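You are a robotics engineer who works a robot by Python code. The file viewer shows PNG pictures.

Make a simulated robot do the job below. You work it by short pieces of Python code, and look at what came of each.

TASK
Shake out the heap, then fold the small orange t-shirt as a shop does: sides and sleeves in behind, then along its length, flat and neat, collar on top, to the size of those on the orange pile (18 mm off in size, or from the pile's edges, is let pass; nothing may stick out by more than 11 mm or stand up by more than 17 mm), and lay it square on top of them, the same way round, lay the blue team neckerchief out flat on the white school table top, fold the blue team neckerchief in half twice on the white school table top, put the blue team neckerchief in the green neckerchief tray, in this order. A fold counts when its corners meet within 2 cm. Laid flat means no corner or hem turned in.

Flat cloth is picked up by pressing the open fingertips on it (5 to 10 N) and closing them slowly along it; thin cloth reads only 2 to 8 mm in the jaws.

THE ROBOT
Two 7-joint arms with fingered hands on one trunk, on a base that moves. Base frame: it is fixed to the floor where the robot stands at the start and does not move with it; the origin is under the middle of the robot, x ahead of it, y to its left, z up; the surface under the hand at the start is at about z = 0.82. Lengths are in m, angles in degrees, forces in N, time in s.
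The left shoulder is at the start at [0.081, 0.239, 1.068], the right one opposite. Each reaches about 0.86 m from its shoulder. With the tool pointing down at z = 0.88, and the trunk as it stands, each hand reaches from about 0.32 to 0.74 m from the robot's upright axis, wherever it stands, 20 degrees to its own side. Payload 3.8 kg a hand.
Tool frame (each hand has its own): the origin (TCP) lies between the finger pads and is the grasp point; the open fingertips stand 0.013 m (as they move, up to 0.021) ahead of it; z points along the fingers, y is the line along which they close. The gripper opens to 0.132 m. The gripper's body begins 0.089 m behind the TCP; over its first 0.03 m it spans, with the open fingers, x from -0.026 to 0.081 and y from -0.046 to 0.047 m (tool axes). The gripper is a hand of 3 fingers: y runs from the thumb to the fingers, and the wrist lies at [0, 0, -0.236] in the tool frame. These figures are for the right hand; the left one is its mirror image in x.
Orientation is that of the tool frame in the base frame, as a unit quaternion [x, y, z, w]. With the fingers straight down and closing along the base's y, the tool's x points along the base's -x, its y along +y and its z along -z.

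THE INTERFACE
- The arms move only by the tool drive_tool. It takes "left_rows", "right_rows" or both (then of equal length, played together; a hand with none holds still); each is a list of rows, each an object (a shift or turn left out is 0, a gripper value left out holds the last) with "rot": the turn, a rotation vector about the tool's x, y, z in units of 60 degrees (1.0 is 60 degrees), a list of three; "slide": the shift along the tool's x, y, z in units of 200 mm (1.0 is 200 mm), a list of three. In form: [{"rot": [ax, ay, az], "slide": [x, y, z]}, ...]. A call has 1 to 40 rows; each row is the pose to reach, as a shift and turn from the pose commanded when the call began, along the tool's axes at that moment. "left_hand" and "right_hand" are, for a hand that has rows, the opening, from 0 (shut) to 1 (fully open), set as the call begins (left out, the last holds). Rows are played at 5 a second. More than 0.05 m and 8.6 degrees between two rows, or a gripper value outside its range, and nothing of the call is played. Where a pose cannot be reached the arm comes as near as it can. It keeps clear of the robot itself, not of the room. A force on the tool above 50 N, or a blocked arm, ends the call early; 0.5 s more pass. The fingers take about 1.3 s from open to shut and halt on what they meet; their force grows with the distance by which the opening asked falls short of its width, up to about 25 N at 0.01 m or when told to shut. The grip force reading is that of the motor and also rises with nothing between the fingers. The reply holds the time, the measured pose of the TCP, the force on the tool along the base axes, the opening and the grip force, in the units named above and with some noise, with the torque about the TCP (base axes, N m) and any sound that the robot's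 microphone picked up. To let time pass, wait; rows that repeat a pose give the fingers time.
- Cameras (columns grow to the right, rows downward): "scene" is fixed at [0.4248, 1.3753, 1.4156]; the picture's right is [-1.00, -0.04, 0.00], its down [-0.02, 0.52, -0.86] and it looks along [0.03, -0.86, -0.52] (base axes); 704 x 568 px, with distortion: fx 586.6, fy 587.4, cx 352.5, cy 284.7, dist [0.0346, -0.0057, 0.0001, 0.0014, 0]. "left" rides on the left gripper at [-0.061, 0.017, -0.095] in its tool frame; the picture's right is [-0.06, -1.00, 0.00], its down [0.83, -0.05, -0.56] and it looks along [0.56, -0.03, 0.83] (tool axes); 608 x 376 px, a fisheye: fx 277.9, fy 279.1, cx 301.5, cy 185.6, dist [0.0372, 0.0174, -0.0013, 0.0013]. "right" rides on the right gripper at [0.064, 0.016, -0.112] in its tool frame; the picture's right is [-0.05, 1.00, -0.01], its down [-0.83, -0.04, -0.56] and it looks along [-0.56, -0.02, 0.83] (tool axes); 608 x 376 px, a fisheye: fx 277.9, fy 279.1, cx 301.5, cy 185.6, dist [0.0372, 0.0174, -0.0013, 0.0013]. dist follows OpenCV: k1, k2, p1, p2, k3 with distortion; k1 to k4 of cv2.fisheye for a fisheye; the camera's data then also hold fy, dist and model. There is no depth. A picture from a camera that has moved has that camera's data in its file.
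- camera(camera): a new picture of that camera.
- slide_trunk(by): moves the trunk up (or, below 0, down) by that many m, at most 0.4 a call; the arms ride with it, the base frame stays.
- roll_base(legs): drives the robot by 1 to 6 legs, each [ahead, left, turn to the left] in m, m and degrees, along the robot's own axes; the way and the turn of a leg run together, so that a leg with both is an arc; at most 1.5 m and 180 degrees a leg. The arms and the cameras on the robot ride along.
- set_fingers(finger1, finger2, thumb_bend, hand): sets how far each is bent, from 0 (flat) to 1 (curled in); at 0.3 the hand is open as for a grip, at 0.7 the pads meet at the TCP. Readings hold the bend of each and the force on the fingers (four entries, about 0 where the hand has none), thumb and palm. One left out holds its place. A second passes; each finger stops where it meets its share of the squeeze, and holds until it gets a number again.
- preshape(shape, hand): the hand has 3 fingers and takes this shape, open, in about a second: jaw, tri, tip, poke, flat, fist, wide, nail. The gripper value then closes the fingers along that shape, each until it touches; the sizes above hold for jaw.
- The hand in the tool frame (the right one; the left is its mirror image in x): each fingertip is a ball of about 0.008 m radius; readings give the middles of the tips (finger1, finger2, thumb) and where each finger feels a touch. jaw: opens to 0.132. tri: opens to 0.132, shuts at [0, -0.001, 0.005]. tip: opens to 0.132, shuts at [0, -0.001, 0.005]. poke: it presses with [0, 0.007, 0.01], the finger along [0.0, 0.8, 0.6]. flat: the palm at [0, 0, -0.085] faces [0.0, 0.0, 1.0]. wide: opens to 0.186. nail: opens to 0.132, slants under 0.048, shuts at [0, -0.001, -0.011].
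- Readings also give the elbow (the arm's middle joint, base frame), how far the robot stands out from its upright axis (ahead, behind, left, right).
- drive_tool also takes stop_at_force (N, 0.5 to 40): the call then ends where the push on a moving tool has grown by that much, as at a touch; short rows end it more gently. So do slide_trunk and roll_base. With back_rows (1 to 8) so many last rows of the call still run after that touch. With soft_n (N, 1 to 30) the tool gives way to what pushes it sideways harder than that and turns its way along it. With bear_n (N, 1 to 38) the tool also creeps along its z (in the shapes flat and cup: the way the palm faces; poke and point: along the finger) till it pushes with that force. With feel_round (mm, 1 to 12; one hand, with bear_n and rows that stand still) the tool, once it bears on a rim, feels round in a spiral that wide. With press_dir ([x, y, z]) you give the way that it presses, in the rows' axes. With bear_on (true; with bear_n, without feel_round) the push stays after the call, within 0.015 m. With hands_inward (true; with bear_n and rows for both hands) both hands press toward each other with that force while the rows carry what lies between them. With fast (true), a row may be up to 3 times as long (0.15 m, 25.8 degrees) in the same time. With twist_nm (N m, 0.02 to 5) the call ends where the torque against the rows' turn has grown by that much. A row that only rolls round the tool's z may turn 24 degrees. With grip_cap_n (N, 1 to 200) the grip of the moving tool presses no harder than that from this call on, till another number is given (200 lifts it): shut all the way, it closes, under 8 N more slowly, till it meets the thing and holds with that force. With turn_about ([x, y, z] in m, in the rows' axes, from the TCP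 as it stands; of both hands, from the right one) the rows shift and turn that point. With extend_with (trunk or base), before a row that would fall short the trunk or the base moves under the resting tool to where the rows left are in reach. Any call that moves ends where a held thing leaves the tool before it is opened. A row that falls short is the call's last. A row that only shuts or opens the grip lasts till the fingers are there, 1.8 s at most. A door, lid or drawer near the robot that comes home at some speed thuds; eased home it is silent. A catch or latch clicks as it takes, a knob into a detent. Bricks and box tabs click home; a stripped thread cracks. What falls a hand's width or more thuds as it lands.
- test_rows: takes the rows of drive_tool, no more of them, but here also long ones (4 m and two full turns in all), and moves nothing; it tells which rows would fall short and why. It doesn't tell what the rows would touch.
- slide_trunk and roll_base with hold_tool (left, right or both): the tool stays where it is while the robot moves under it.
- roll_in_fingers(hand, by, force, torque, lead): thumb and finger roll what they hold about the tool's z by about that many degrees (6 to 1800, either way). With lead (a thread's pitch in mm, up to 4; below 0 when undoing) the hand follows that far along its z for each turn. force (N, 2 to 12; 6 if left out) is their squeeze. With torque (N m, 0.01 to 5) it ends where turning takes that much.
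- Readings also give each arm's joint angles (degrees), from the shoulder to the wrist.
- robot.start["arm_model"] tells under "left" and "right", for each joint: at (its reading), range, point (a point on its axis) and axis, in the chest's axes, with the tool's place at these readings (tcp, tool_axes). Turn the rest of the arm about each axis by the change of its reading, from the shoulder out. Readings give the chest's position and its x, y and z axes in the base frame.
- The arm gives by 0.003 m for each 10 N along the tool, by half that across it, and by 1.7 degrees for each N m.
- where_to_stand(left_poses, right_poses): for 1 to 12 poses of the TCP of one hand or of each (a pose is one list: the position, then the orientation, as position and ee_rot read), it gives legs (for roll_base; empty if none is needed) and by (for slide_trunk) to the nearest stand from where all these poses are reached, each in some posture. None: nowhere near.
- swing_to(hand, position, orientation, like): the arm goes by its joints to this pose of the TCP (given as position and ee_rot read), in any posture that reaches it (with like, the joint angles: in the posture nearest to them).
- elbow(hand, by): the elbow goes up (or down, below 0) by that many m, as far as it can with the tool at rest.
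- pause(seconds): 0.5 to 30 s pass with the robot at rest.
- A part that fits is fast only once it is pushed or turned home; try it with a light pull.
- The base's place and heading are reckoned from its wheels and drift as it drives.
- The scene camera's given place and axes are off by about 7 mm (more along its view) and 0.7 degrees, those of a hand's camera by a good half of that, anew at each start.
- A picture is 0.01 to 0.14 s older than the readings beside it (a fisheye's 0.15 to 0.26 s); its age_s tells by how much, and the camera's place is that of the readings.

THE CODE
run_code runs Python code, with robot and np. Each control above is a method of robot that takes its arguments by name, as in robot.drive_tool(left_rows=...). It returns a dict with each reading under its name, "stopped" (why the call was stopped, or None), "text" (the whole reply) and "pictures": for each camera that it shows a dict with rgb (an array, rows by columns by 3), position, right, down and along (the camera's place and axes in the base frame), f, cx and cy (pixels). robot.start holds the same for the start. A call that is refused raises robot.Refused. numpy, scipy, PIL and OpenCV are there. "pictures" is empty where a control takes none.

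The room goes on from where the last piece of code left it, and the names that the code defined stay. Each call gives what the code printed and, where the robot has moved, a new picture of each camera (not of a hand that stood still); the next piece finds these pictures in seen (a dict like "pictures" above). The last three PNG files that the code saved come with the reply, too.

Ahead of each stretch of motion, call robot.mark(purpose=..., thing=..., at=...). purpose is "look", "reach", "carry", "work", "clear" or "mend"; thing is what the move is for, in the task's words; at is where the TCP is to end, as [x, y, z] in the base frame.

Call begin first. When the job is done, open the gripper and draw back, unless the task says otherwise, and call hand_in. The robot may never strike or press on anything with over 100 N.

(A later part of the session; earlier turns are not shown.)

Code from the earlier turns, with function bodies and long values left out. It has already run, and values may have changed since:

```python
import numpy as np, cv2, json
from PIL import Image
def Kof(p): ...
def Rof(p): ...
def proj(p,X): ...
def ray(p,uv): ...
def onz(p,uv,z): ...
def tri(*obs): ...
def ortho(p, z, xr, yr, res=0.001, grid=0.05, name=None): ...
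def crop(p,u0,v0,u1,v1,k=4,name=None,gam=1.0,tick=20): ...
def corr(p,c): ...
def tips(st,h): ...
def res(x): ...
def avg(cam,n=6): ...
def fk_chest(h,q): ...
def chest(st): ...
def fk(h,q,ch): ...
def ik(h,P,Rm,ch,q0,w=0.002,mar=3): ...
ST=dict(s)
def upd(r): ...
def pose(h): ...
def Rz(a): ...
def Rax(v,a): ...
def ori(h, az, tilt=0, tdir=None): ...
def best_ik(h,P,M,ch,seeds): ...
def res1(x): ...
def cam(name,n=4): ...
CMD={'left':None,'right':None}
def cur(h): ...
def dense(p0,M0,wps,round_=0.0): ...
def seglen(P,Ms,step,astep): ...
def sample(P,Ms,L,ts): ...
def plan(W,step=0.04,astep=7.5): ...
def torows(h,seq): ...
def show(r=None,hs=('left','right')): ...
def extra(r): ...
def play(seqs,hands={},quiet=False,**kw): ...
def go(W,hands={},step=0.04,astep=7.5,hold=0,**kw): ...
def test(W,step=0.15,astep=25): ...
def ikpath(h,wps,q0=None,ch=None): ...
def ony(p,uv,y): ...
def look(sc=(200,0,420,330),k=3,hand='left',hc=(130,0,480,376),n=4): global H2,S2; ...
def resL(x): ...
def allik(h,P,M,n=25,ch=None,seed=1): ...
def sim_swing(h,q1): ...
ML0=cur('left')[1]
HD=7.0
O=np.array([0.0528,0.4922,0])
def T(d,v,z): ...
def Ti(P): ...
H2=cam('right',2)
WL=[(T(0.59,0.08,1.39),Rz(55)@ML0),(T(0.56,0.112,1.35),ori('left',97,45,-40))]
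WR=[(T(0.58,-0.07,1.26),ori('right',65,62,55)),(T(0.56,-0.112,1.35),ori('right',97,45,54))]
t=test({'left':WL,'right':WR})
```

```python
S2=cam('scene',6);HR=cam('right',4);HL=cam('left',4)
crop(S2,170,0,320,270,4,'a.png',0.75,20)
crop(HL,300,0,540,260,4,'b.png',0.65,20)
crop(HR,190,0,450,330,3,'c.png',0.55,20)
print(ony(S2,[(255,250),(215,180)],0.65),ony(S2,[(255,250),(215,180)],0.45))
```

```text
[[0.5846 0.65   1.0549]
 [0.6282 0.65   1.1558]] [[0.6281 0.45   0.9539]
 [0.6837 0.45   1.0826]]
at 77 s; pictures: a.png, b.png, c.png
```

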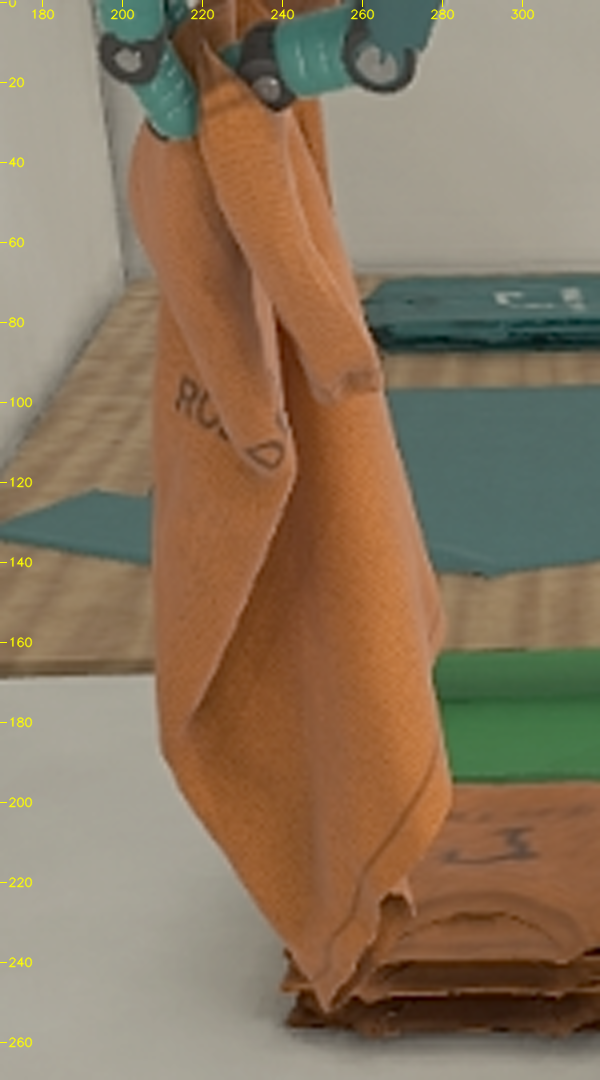

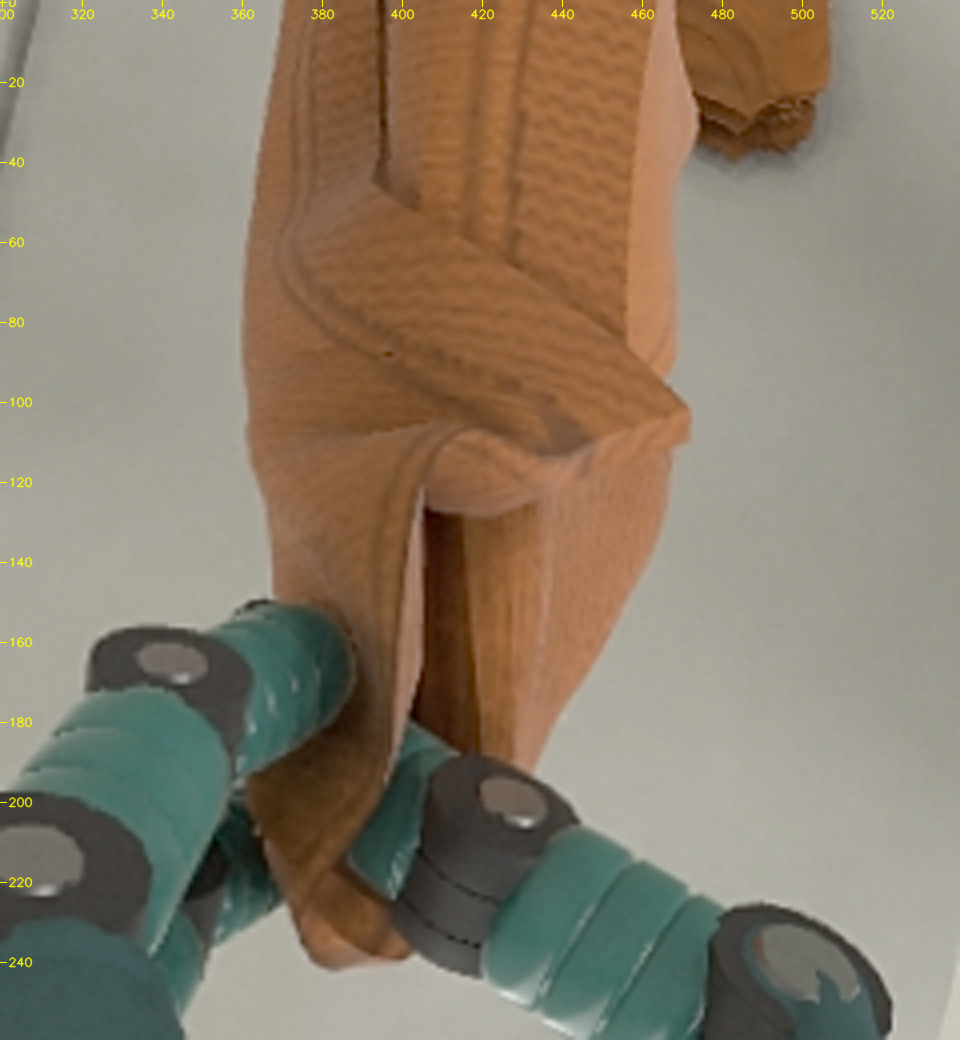

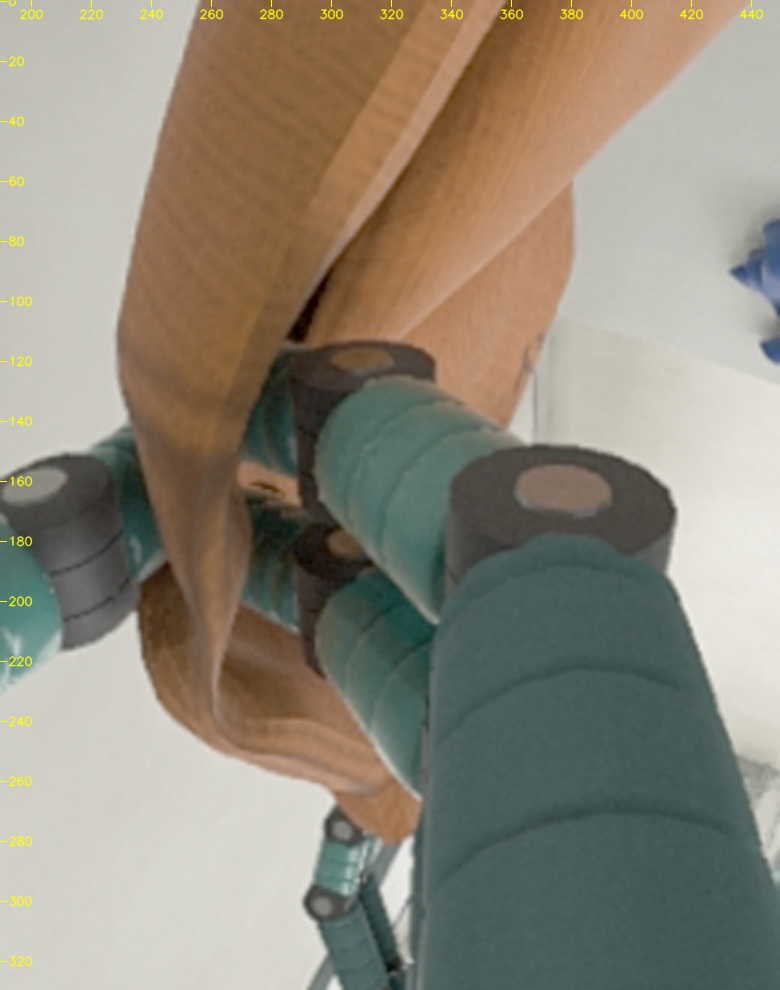

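```python
robot.mark(purpose='mend',thing='pleat of the t-shirt caught at the right fingertips',at=T(0.56,-0.127,1.35).tolist())
r=go({'left':[(T(0.56,0.127,1.35),None)],'right':[(T(0.56,-0.127,1.35),None)]},step=0.004,hold=2)
S2=cam('scene',4);HR=cam('right',2);HL=cam('left',2)
crop(S2,170,0,320,300,3,'a.png',0.75,20)
crop(HL,260,0,540,280,3,'b.png',0.65,20)
crop(HR,190,0,470,330,3,'c.png',0.55,20)
```

```text
> left joints allow a turn about the tool's z of: [40.0, -310.0]
  > right joints allow a turn about the tool's z of: [300.0, -40.0]
left [0.5933 0.6868 1.3496] z [ 0.54 -0.46 -0.7 ] y [0.84 0.25 0.48] w 0.0 gf 25.5 F [0.1, -0.8, 0.1] q [147.2, 62.7, -54.2, 64.3, -73.4, 96.0, -130.9]
right [0.6236 0.4365 1.3507] z [ 0.42  0.57 -0.7 ] y [-0.87  0.04 -0.49] w 0.0 gf 25.6 F [-2.9, 3.6, -0.8] q [141.7, 57.8, -39.8, 64.3, 96.2, -102.7, -128.8]
at 79 s; pictures: scene, right, left, a.png, b.png, c.png
```

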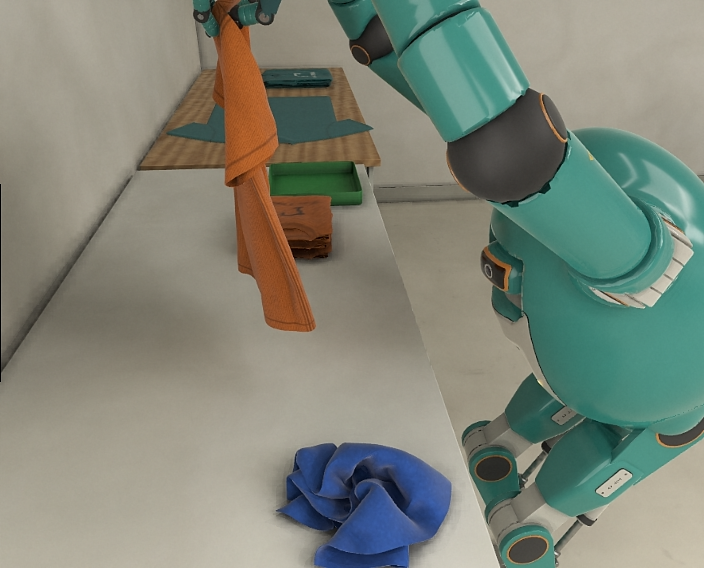

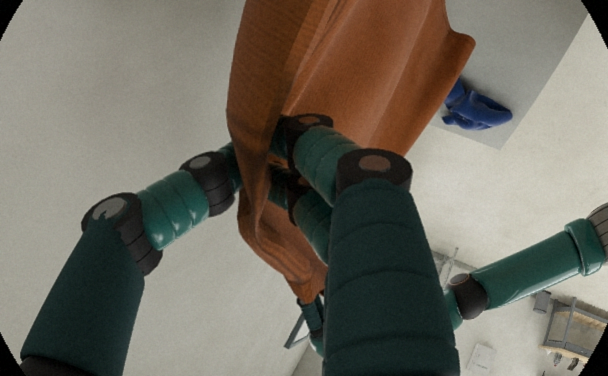

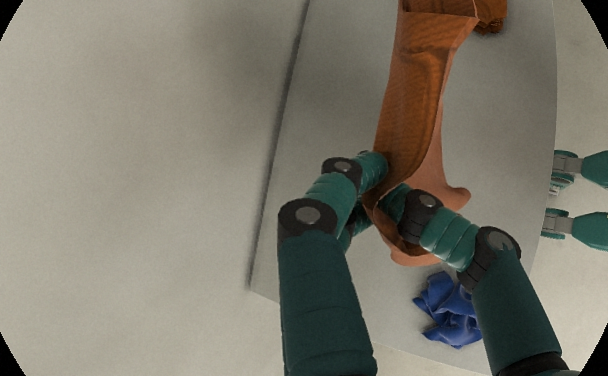

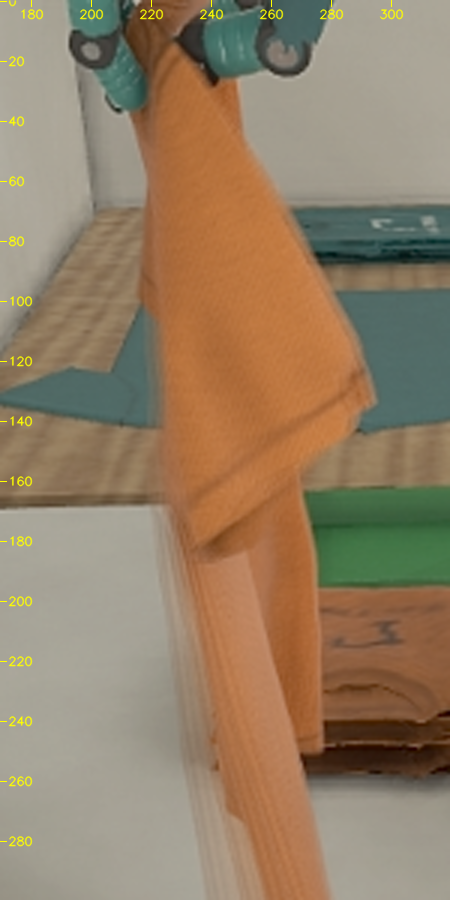

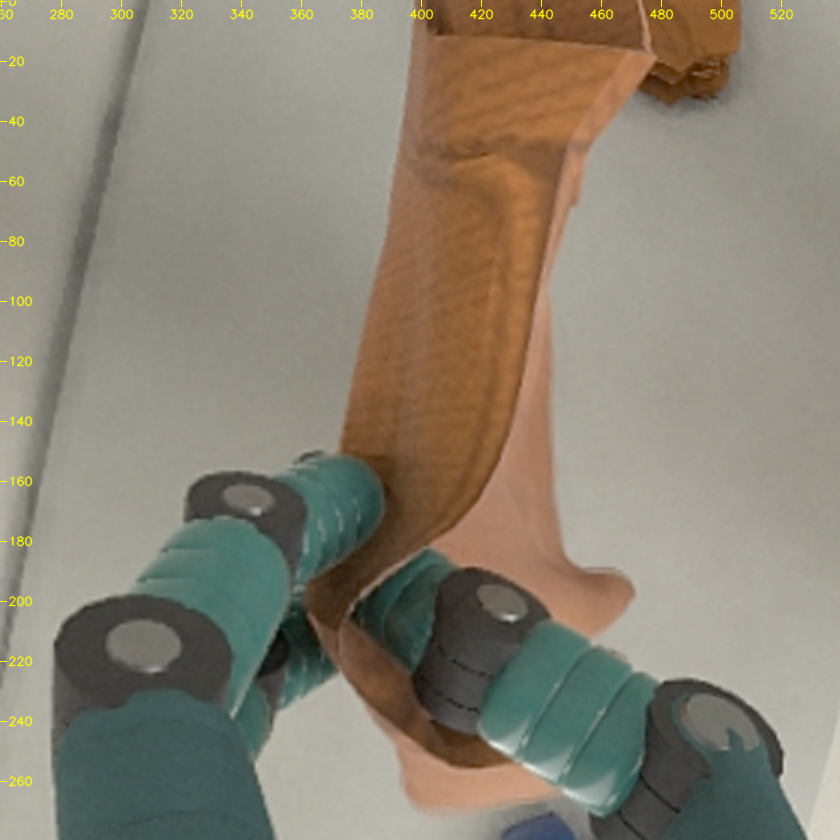

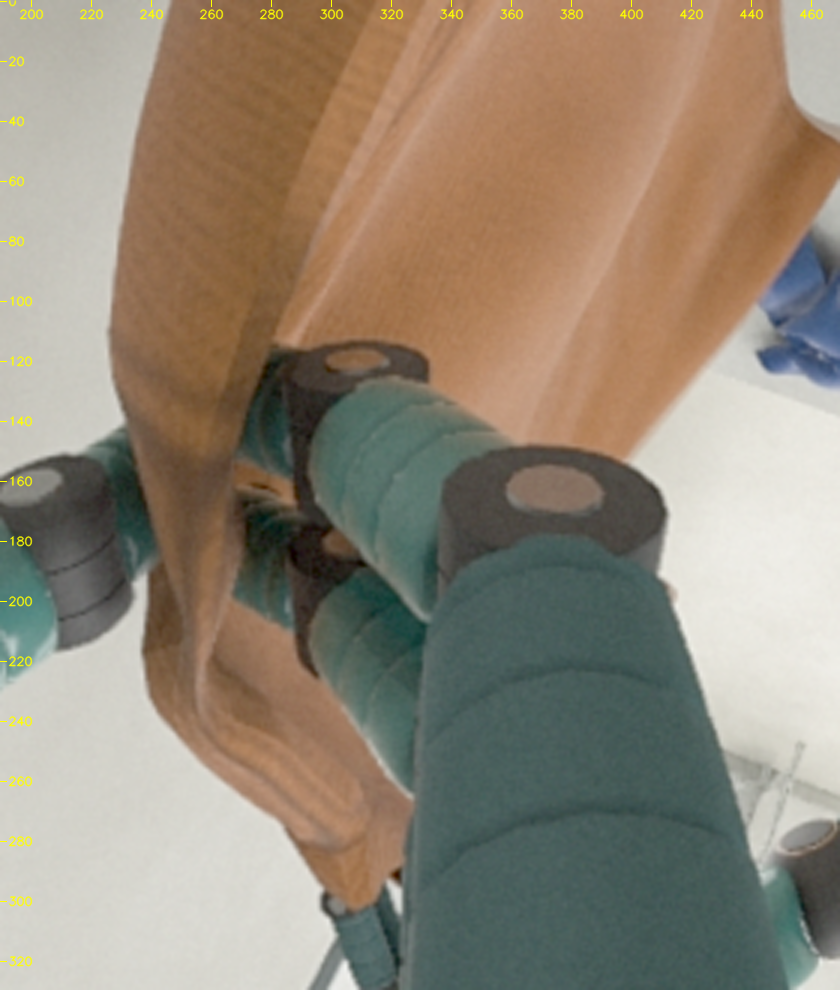

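```python
HW=0.127
def both(d,z,tilt,tdir,hw=None,vc=0.0):
    hw=hw or HW
    return {'left':(T(d,vc+hw,z),ori('left',97,tilt,HD-tdir)),'right':(T(d,vc-hw,z),ori('right',97,tilt,HD+tdir))}
def seq(lst): return {h:[b[h] for b in lst] for h in('left','right')}
shake=seq([both(0.56,1.385,45,47),both(0.52,1.315,45,47),both(0.54,1.385,45,47),both(0.50,1.315,45,47),both(0.52,1.385,45,47),both(0.48,1.32,45,47),both(0.48,1.34,45,47)])
print(robot.test_rows(**{h+'_rows':torows(h,v) for h,v in shake.items()})['text'])
lay=seq([both(0.48,1.34,45,47),both(0.33,1.31,42,80),both(0.36,1.25,35,80),both(0.50,1.10,15,70),both(0.70,0.86,0,0)])
for h in lay: ikpath(h,lay[h])
test(lay)
S2=cam('scene',4);crop(S2,170,0,360,370,3,'a.png',0.75,20)
```

```text
every row is in reach
left fingertips at the last pose, as now bent (base frame): [[0.522, 0.665, 1.345], [0.52, 0.686, 1.332], [0.513, 0.674, 1.335]]
right fingertips at the last pose, as now bent (base frame): [[0.545, 0.419, 1.328], [0.541, 0.44, 1.34], [0.552, 0.428, 1.34]]
[0.514 0.677 1.34 ] [ 147.   72.  -51.   84.  -68.   96. -117.] 0.0 0.0
[0.365 0.658 1.31 ] [ 144.   82.  -46.   98.  -38.   95. -101.] 0.0 0.0
[0.395 0.662 1.25 ] [ 139.   82.  -49.  103.  -42.   95. -104.] 0.0 0.0
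[0.534 0.679 1.1  ] [ 130.   69.  -64.   95.  -64.   97. -117.] 0.0 0.0
[0.732 0.704 0.86 ] [ 118.   26.  -82.   22.  -82.   90. -159.] 0.0 0.0
[0.545 0.425 1.34 ] [ 139.   65.  -36.   84.  104. -104. -114.] 0.0 0.0
[0.396 0.406 1.31 ] [ 134.   75.  -28.   98.  135. -102.  -93.] 0.0 0.0
[0.426 0.41  1.25 ] [ 128.   75.  -31.  102.  132. -102.  -96.] 0.0 0.0
[0.565 0.427 1.1  ] [ 120.   64.  -49.   95.  109. -105. -113.] 0.0 0.0
[0.763 0.451 0.86 ] [ 116.   25.  -71.   22.   87.  -92. -158.] 0.0 0.0
every row is in reach
left fingertips at the last pose, as now bent (base frame): [[0.741, 0.691, 0.854], [0.736, 0.714, 0.855], [0.729, 0.702, 0.856]]
right fingertips at the last pose, as now bent (base frame): [[0.762, 0.439, 0.854], [0.76, 0.463, 0.853], [0.772, 0.452, 0.855]]
at 83 s; pictures: scene, a.png
```

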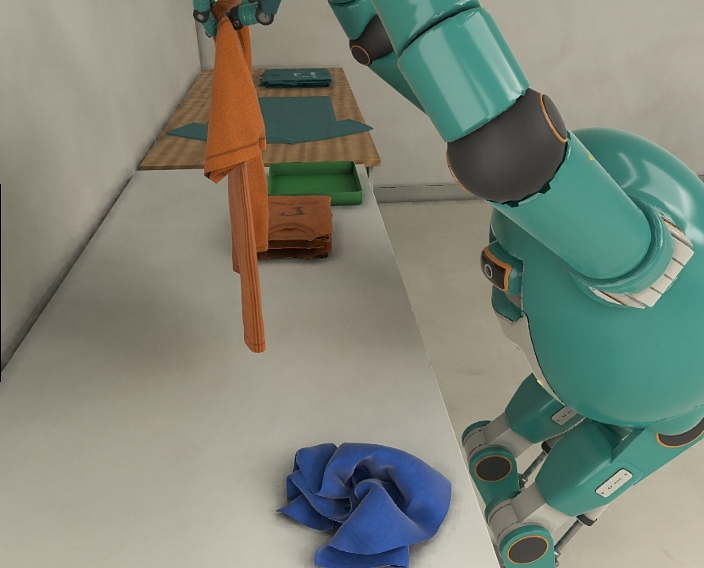

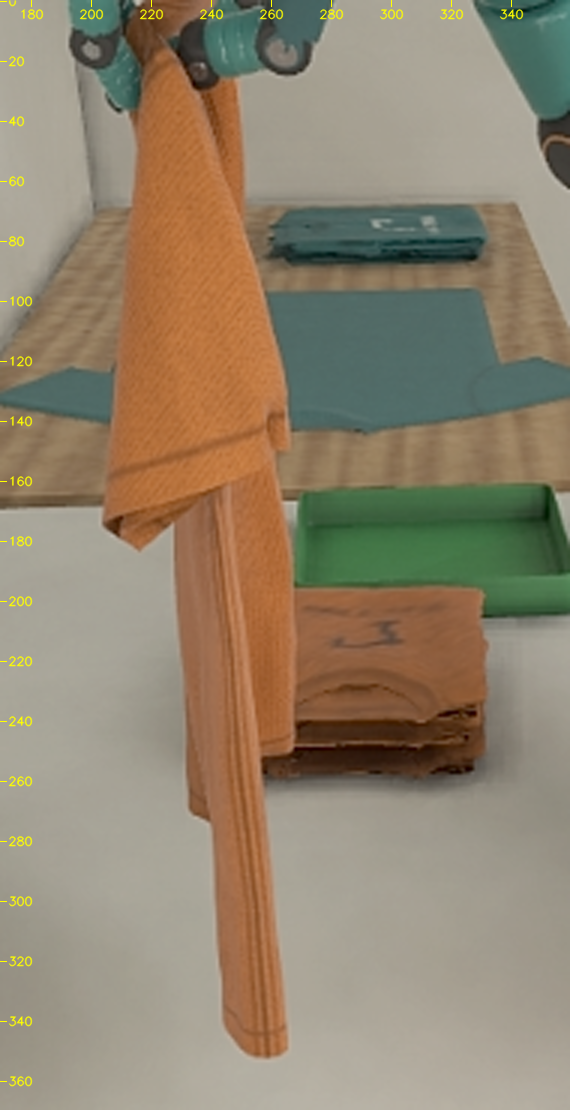

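```python
print(ony(S2,[(257,351)],0.72),ony(S2,[(262,251)],0.40))
robot.mark(purpose='work',thing='shake out the small orange t-shirt',at=T(0.48,-HW,1.34).tolist())
r=play(shake,fast=True)
robot.mark(purpose='carry',thing='small orange t-shirt, to lay it front down on the table',at=T(0.76,-HW,0.85).tolist())
r=go(seq([both(0.335,1.30,42,80)]),step=0.018,astep=5)
S2=cam('scene',1);crop(S2,280,0,520,400,3,'a.png',0.75,20)
```

```text
[[0.5799 0.72   0.9339]] [[0.626  0.4    0.9267]]
  > left joints allow a turn about the tool's z of: [50.0, -290.0]
  > right joints allow a turn about the tool's z of: [290.0, -50.0]
left [0.5137 0.6777 1.3397] z [ 0.54 -0.46 -0.71] y [0.84 0.25 0.48] w 0.0 gf 25.4 F [-0.2, -0.7, -0.8] q [147.1, 71.8, -51.4, 84.0, -67.6, 95.9, -117.8]
right [0.5443 0.4261 1.3403] z [ 0.42  0.57 -0.71] y [-0.87  0.03 -0.49] w 0.0 gf 25.5 F [-3.0, 3.6, -0.8] q [141.0, 66.8, -39.2, 83.9, 105.7, -102.2, -115.3]
  > left joints allow a turn about the tool's z of: [90.0, -280.0]
  > right joints allow a turn about the tool's z of: [280.0, -90.0]
left [0.3693 0.66   1.2995] z [ 0.2  -0.64 -0.74] y [0.98 0.16 0.12] w 0.0 gf 25.0 F [0.5, -1.0, -0.1] q [141.0, 82.6, -43.4, 99.4, -39.2, 94.9, -101.0]
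right [0.4001 0.4073 1.2991] z [ 0.04  0.66 -0.75] y [-0.99 -0.08 -0.12] w 0.0 gf 24.9 F [-2.0, 3.7, -0.6] q [133.6, 76.2, -30.0, 99.2, 135.3, -100.0, -94.5]
at 88 s; pictures: scene, right, left, a.png
```

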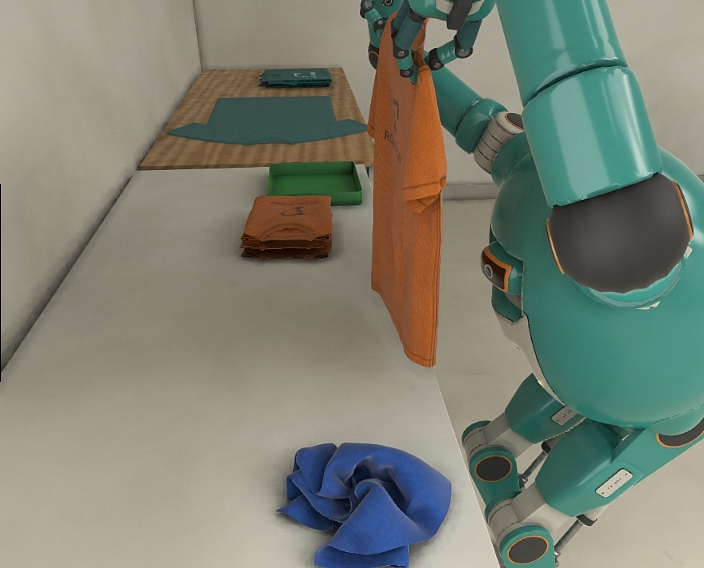

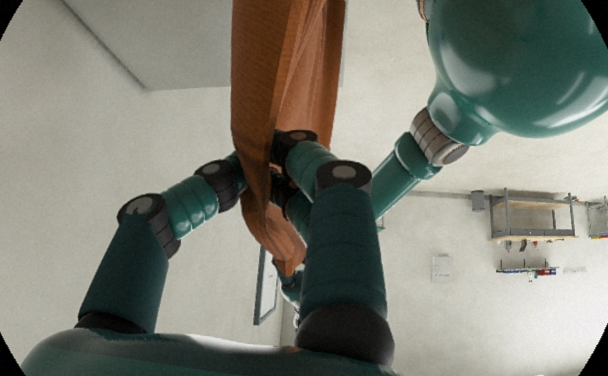

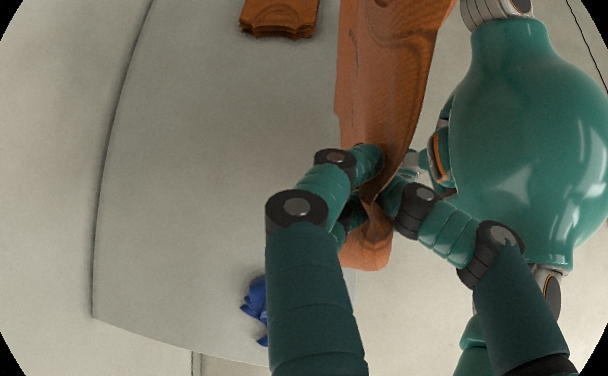

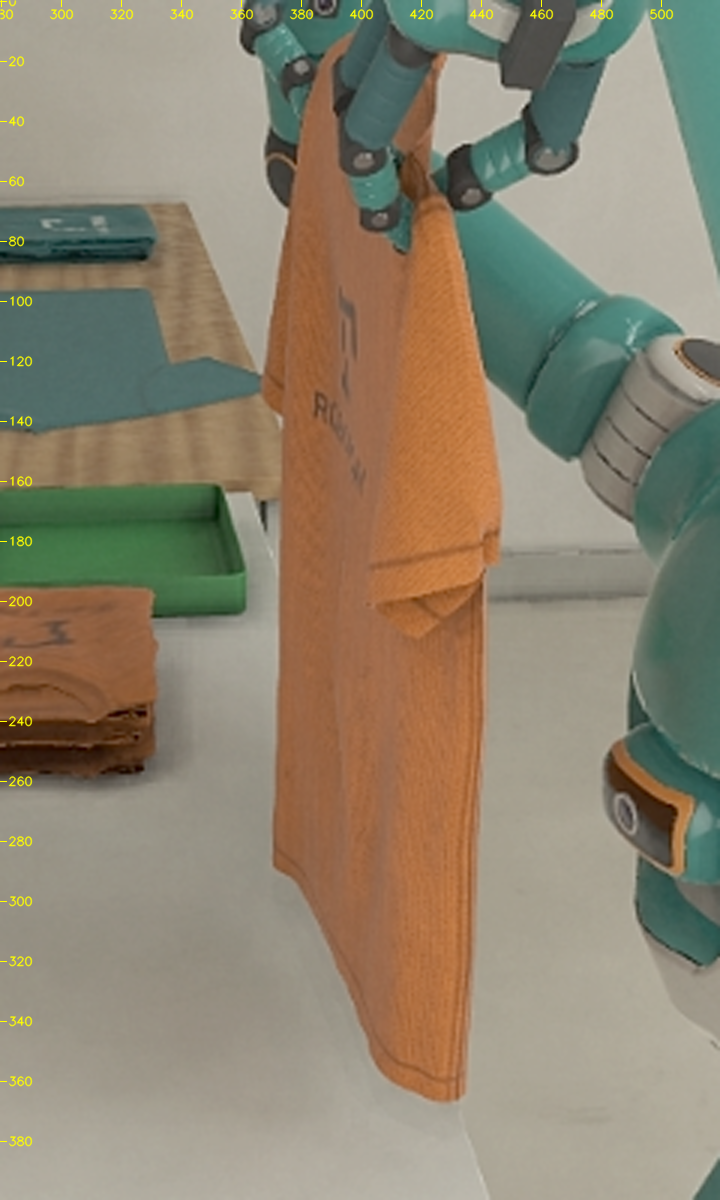

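```python
r=go(seq([both(0.33,1.262,38,80),both(0.36,1.232,35,80),both(0.43,1.165,22,75),both(0.50,1.085,10,70)]),step=0.018,astep=5,quiet=True)
S2=cam('scene',1);crop(S2,200,60,520,420,3,'a.png',0.75,20)
```

```text
> left joints allow a turn about the tool's z of: [60.0, -300.0]
  > right joints allow a turn about the tool's z of: [300.0, -60.0]
at 94 s; pictures: scene, right, left, a.png
```

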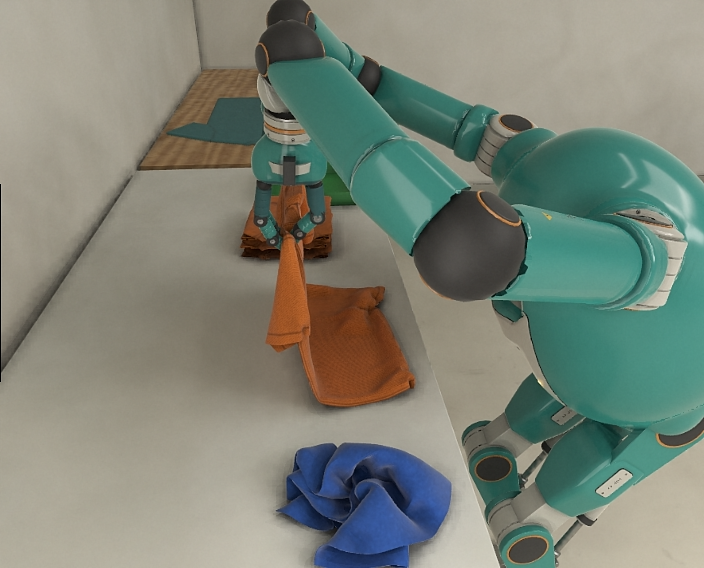

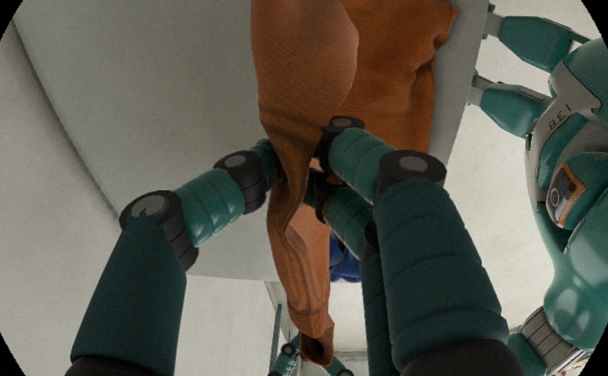

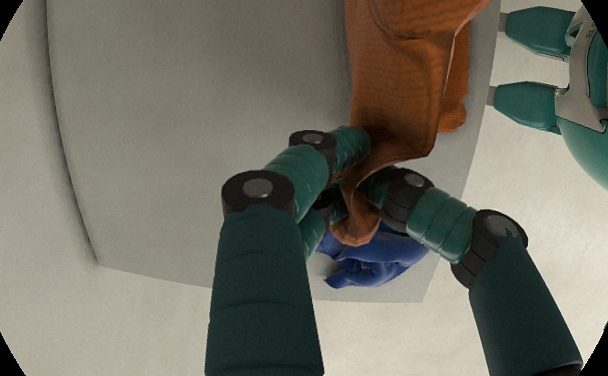

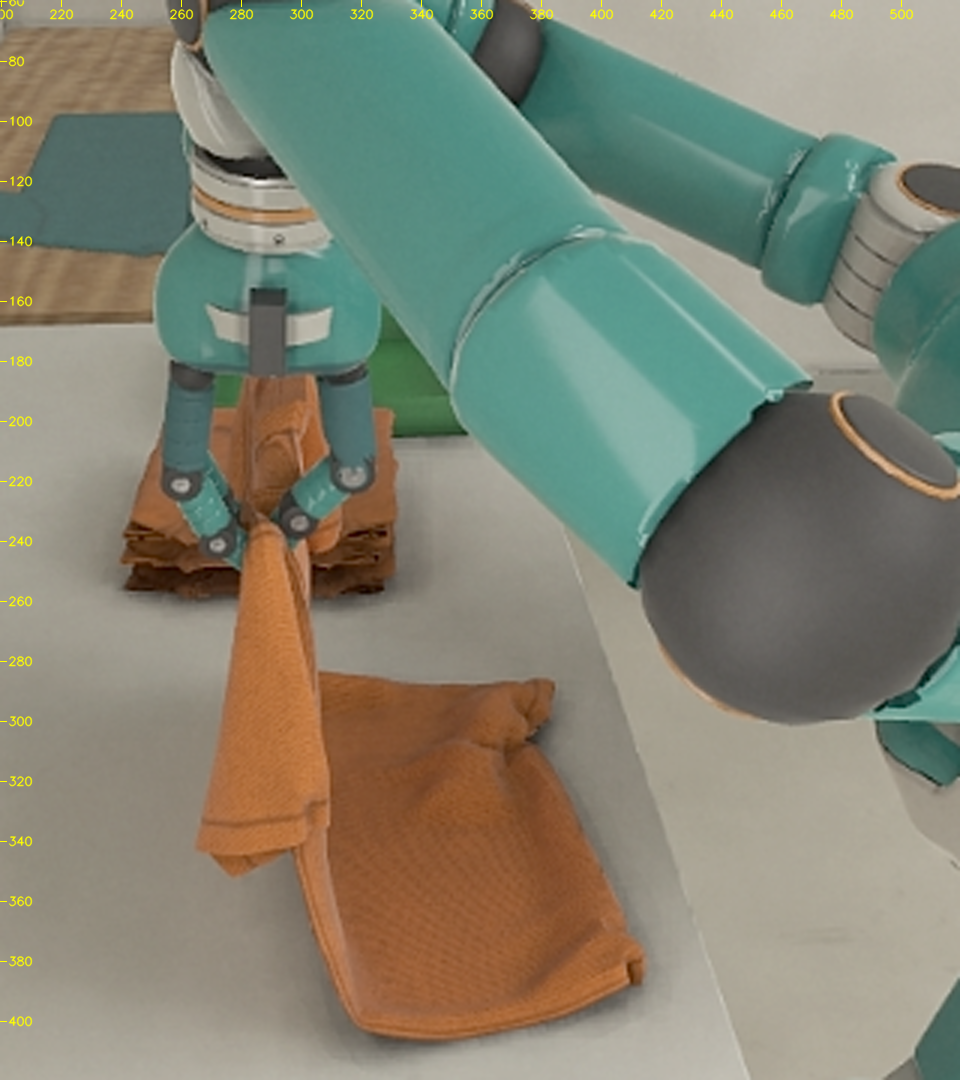

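```python
ZT=0.823
def orthoT(p,z,dr,vr,res=0.001,grid=0.05,name=None,gam=0.7):
    q=dict(p);q['position']=Ti(p['position']);q['right'],q['down'],q['along']=Rof(p)@Rz(HD)
    q['rgb']=(255*(p['rgb']/255.)**gam).astype(np.uint8)
    return ortho(q,z,dr,vr,res,grid,name)
S2=cam('scene',6);HR=cam('right',4);HL=cam('left',4)
crop(S2,320,270,440,415,7,'a.png',0.7,10)
a=orthoT(S2,ZT+.004,(0.25,0.55),(-0.25,0.25),0.0008);b=orthoT(HR,ZT+.004,(0.25,0.55),(-0.25,0.25),0.0008,gam=0.55);c=orthoT(HL,ZT+.004,(0.25,0.55),(-0.25,0.25),0.0008,gam=0.6)
Image.fromarray(np.vstack([a,b,c])).save('b.png')
```

```text
at 97 s; pictures: a.png, b.png
```

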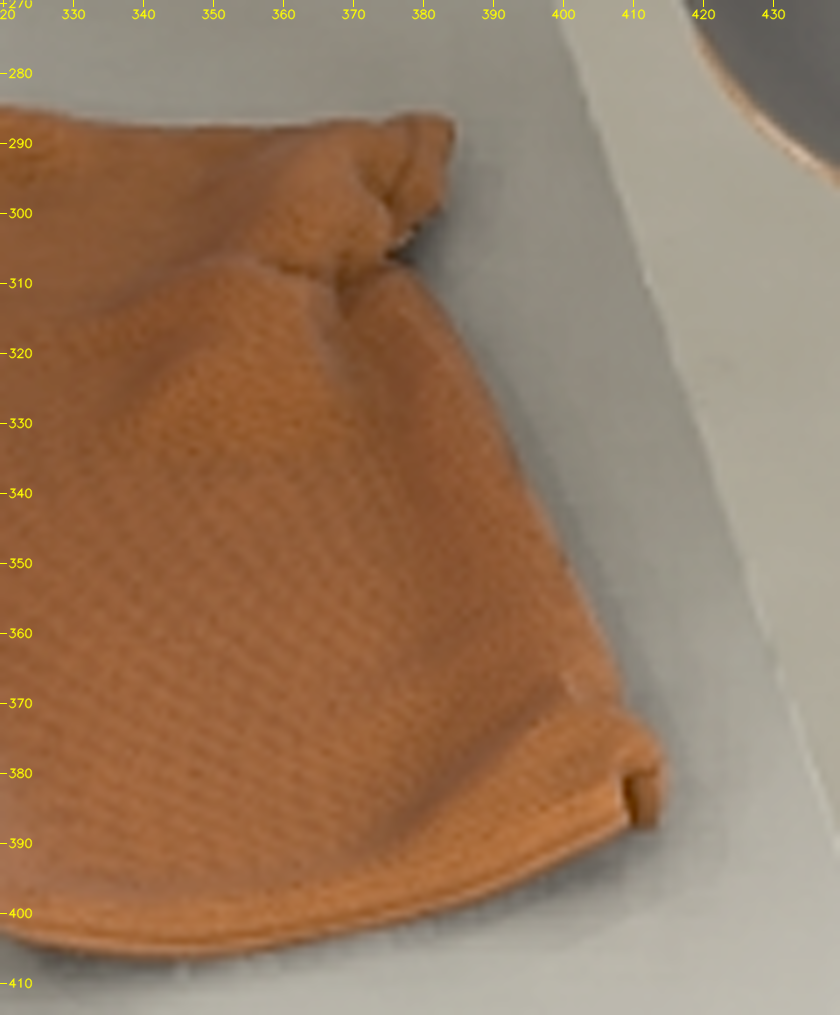

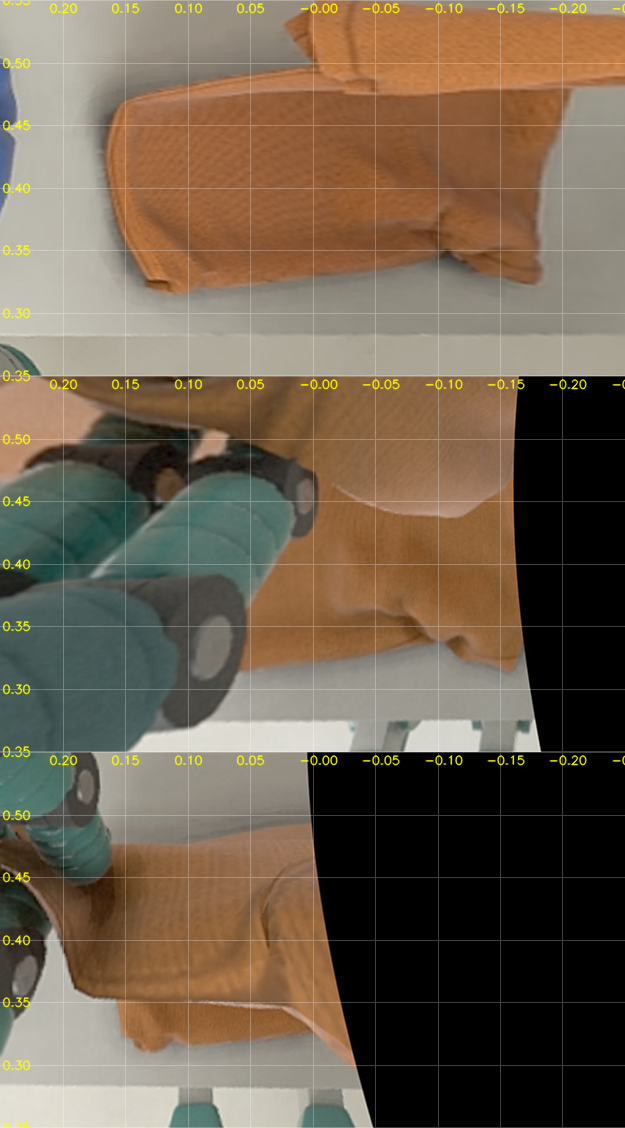

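```python
W1=seq([both(0.42,1.19,22,75),both(0.33,1.285,36,80),both(0.255,1.275,38,90),both(0.25,1.19,28,90)])
for h in W1: ikpath(h,W1[h])
t=test(W1,0.06,10)
if 'every row' in t['text']:
    robot.mark(purpose='mend',thing='hem of the t-shirt rolled under: draw it over the table edge',at=T(0.25,-HW,1.19).tolist())
    r=go(seq([both(0.42,1.19,22,75),both(0.33,1.285,36,80)]),step=0.03,astep=6,quiet=True)
    r=go(seq([both(0.255,1.275,38,90),both(0.25,1.19,28,90)]),step=0.014,astep=5)
    S2=cam('scene',1);crop(S2,300,60,560,460,3,'a.png',0.75,20)
```

```text
[0.454 0.669 1.19 ] [ 136.   74.  -54.  100.  -53.  101. -108.] 0.0 0.0
[0.365 0.658 1.285] [144.  81. -46. 100. -40.  99. -99.] 0.0 0.0
[0.29  0.649 1.275] [144.  87. -43. 109. -28.  94. -92.] 0.0 0.0
[0.285 0.649 1.19 ] [140.  89. -45. 123. -30.  91. -91.] 0.0 0.0
[0.485 0.417 1.19 ] [ 131.   71.  -46.   99.  124. -105. -105.] 0.0 0.0
[0.396 0.406 1.285] [ 138.   77.  -37.  100.  137. -102.  -95.] 0.0 0.0
[0.321 0.397 1.275] [138.  82. -33. 109. 149. -96. -87.] 0.0 0.0
[0.316 0.397 1.19 ] [133.  85. -35. 123. 148. -93. -86.] 0.0 0.0
every row is in reach
left fingertips at the last pose, as now bent (base frame): [[0.293, 0.637, 1.19], [0.288, 0.659, 1.179], [0.283, 0.648, 1.186]]
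right fingertips at the last pose, as now bent (base frame): [[0.313, 0.388, 1.178], [0.312, 0.41, 1.188], [0.322, 0.399, 1.185]]
  > left joints allow a turn about the tool's z of: [80.0, -280.0]
  > right joints allow a turn about the tool's z of: [280.0, -90.0]
  > left joints allow a turn about the tool's z of: [110.0, -270.0]
  > right joints allow a turn about the tool's z of: [270.0, -110.0]
left [0.285  0.6498 1.1897] z [ 0.06 -0.47 -0.88] y [0.99 0.12 0.  ] w 0.0 gf 25.1 F [0.5, -1.0, -0.6] q [138.2, 88.4, -42.9, 122.8, -30.4, 91.7, -91.0]
right [0.3165 0.3967 1.1892] z [-0.05  0.47 -0.88] y [-0.99 -0.12 -0.  ] w 0.0 gf 25.9 F [-1.6, 4.2, -0.2] q [135.8, 86.3, -39.3, 122.9, 148.3, -92.1, -88.4]
at 102 s; pictures: scene, right, left, a.png
```

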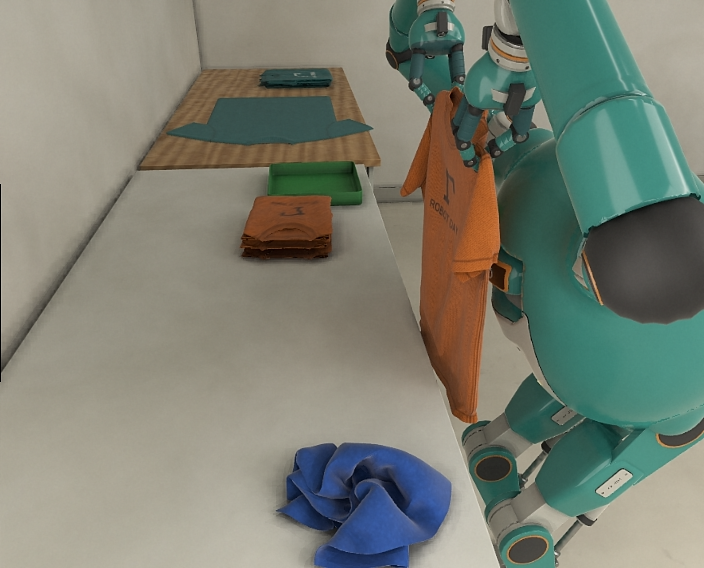

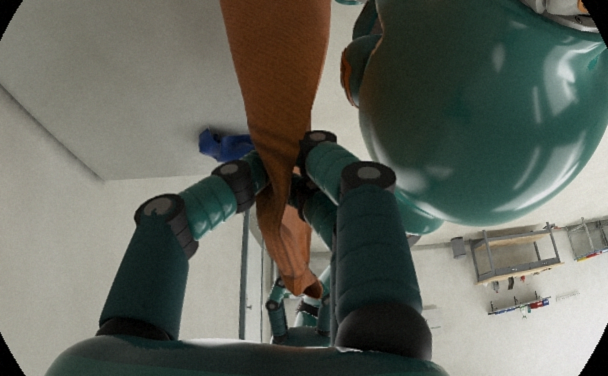

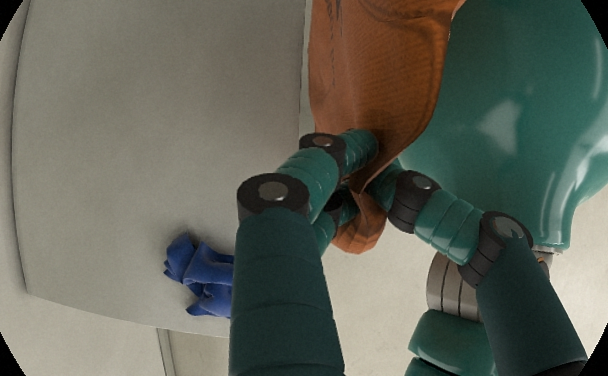

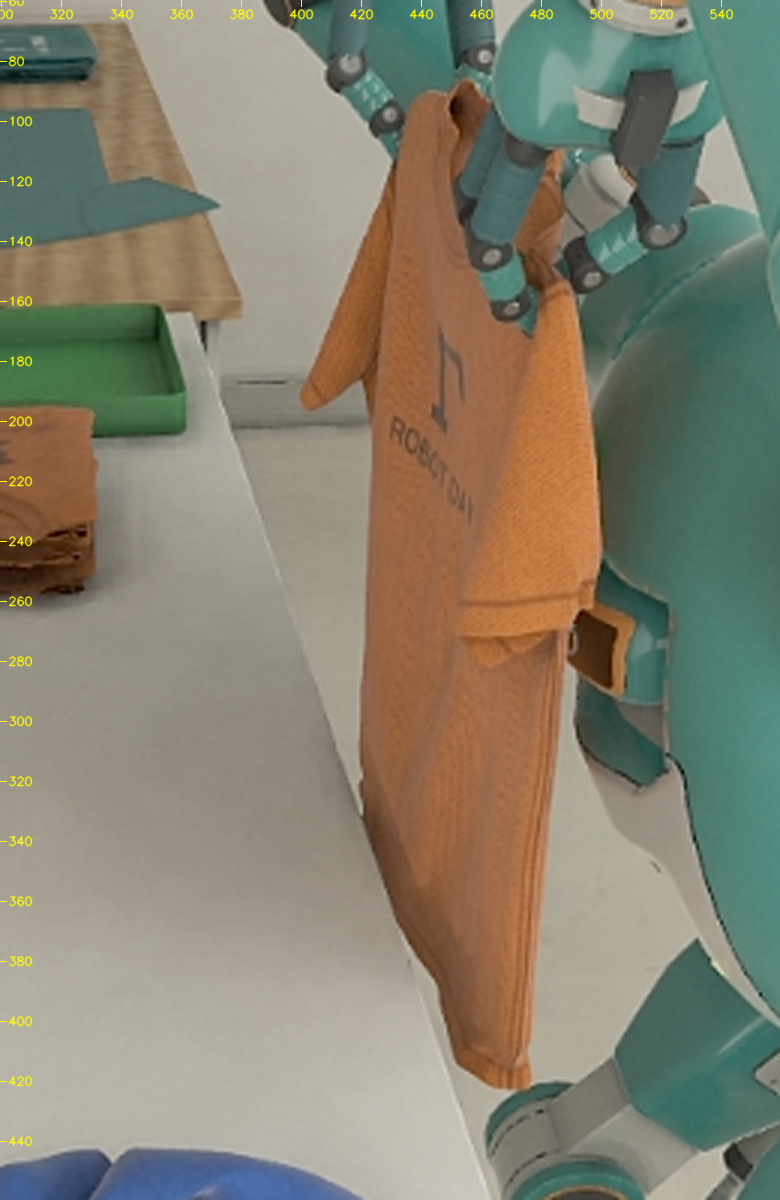

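```python
robot.mark(purpose='carry',thing='small orange t-shirt, to lay it front down on the table',at=T(0.755,-HW,0.85).tolist())
r=go(seq([both(0.34,1.125,18,85),both(0.44,1.05,6,80),both(0.52,1.005,0,0)]),step=0.022,astep=5,quiet=True)
r=upd(robot.roll_base(legs=[[0.055,0,0]]));CMD['left']=CMD['right']=None;extra(r);show(r);print(ST['robot x, y, heading'],Ti(pose('left')[0]),Ti(pose('right')[0]))
S2=cam('scene',2);crop(S2,160,160,500,460,3,'a.png',0.75,20)
```

```text
> left joints allow a turn about the tool's z of: [50.0, -310.0]
  > right joints allow a turn about the tool's z of: [290.0, -50.0]
left [0.6083 0.6887 1.0048] z [ 0. -0. -1.] y [ 0.99  0.12 -0.  ] w 0.0 gf 25.0 F [0.2, -1.2, 0.1] q [123.9, 59.4, -69.3, 92.8, -74.3, 101.7, -116.7]
right [0.6401 0.4365 1.0047] z [ 0. -0. -1.] y [-0.99 -0.13 -0.  ] w 0.0 gf 25.0 F [-1.6, 5.8, 0.8] q [121.6, 58.0, -65.6, 92.5, 103.5, -104.2, -115.7]
[0.111, 0.4957, 7.2] [0.5753 0.1273 1.0048] [ 0.5761 -0.1269  1.0047]
at 107 s; pictures: scene, right, left, a.png
```

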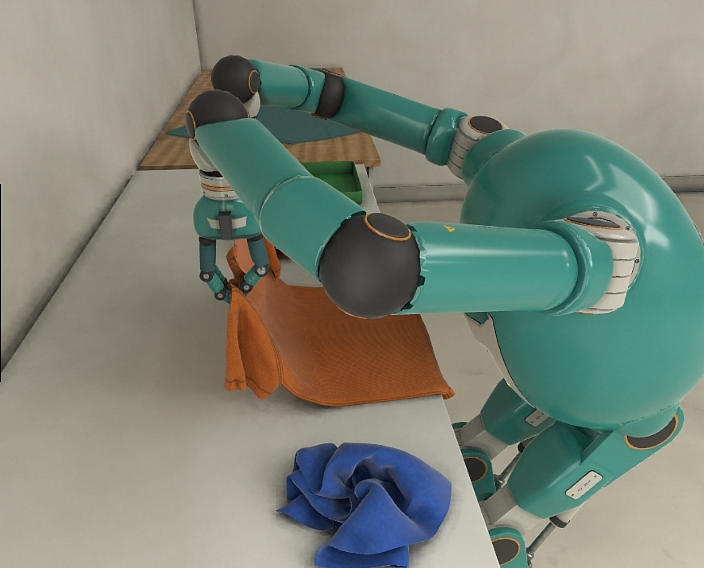

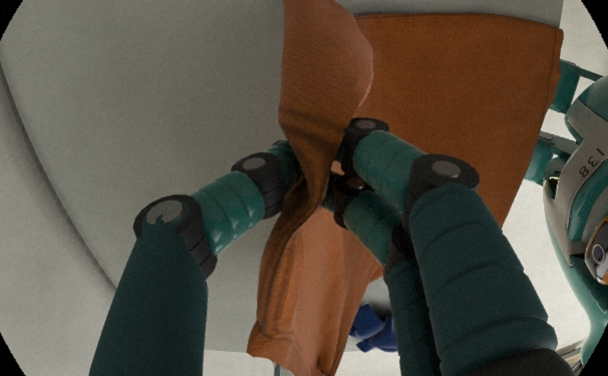

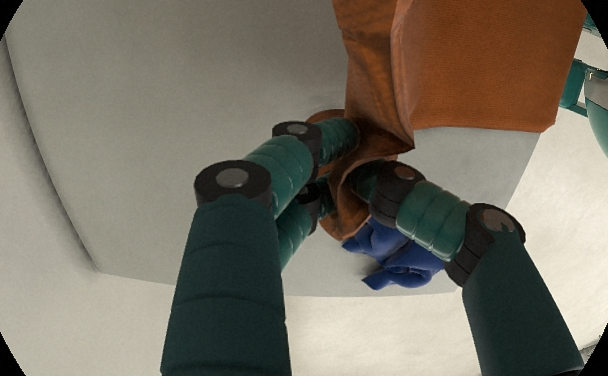

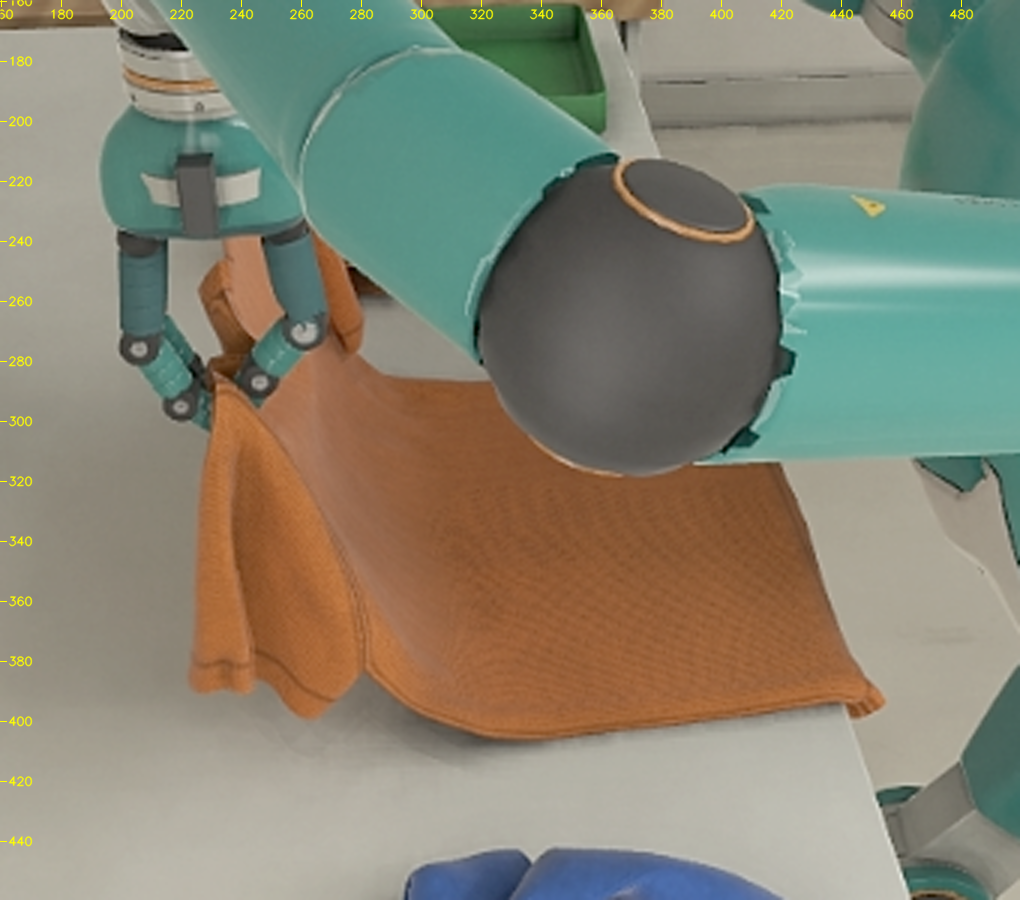

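```python
W1=seq([both(0.64,0.965,0,0),both(0.705,0.905,0,0),both(0.745,0.85,0,0)])
t=test(W1,0.06,10)
r=go(W1,step=0.018,astep=5)
def views(dr=(0.25,0.9),vr=(-0.35,0.35),res=0.0012,z=None,hs=('left','right'),n=3):
    global S2,HL,HR
    z=z or ZT+0.004
    S2=cam('scene',n);orthoT(S2,z,dr,vr,res*0.7,name='a.png')
    ims=[]
    if 'left' in hs: HL=cam('left',n);ims.append(orthoT(HL,z,dr,vr,res,gam=0.6))
    if 'right' in hs: HR=cam('right',n);ims.append(orthoT(HR,z,dr,vr,res,gam=0.55))
    if ims: Image.fromarray(np.hstack(ims)).save('b.png')
views();crop(S2,70,220,440,440,3,'c.png',0.75,20)
```

```text
every row is in reach
left fingertips at the last pose, as now bent (base frame): [[0.785, 0.698, 0.844], [0.779, 0.721, 0.845], [0.774, 0.709, 0.846]]
right fingertips at the last pose, as now bent (base frame): [[0.805, 0.445, 0.844], [0.804, 0.469, 0.843], [0.814, 0.458, 0.845]]
  > left joints allow a turn about the tool's z of: [20.0, -320.0]
  > right joints allow a turn about the tool's z of: [320.0, -20.0]
left [0.7768 0.709  0.8502] z [-0. -0. -1.] y [ 0.99  0.13 -0.  ] w 0.0 gf 25.5 F [-0.1, -1.6, -0.1] q [115.1, 31.2, -76.3, 34.0, -87.7, 89.9, -152.1]
right [0.8086 0.4573 0.8499] z [-0.    0.01 -1.  ] y [-0.99 -0.13 -0.  ] w 0.0 gf 24.8 F [-1.8, 6.5, 0.9] q [113.8, 30.7, -71.2, 33.9, 87.6, -91.3, -152.4]
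at 112 s; pictures: scene, right, left, a.png, b.png, c.png
```

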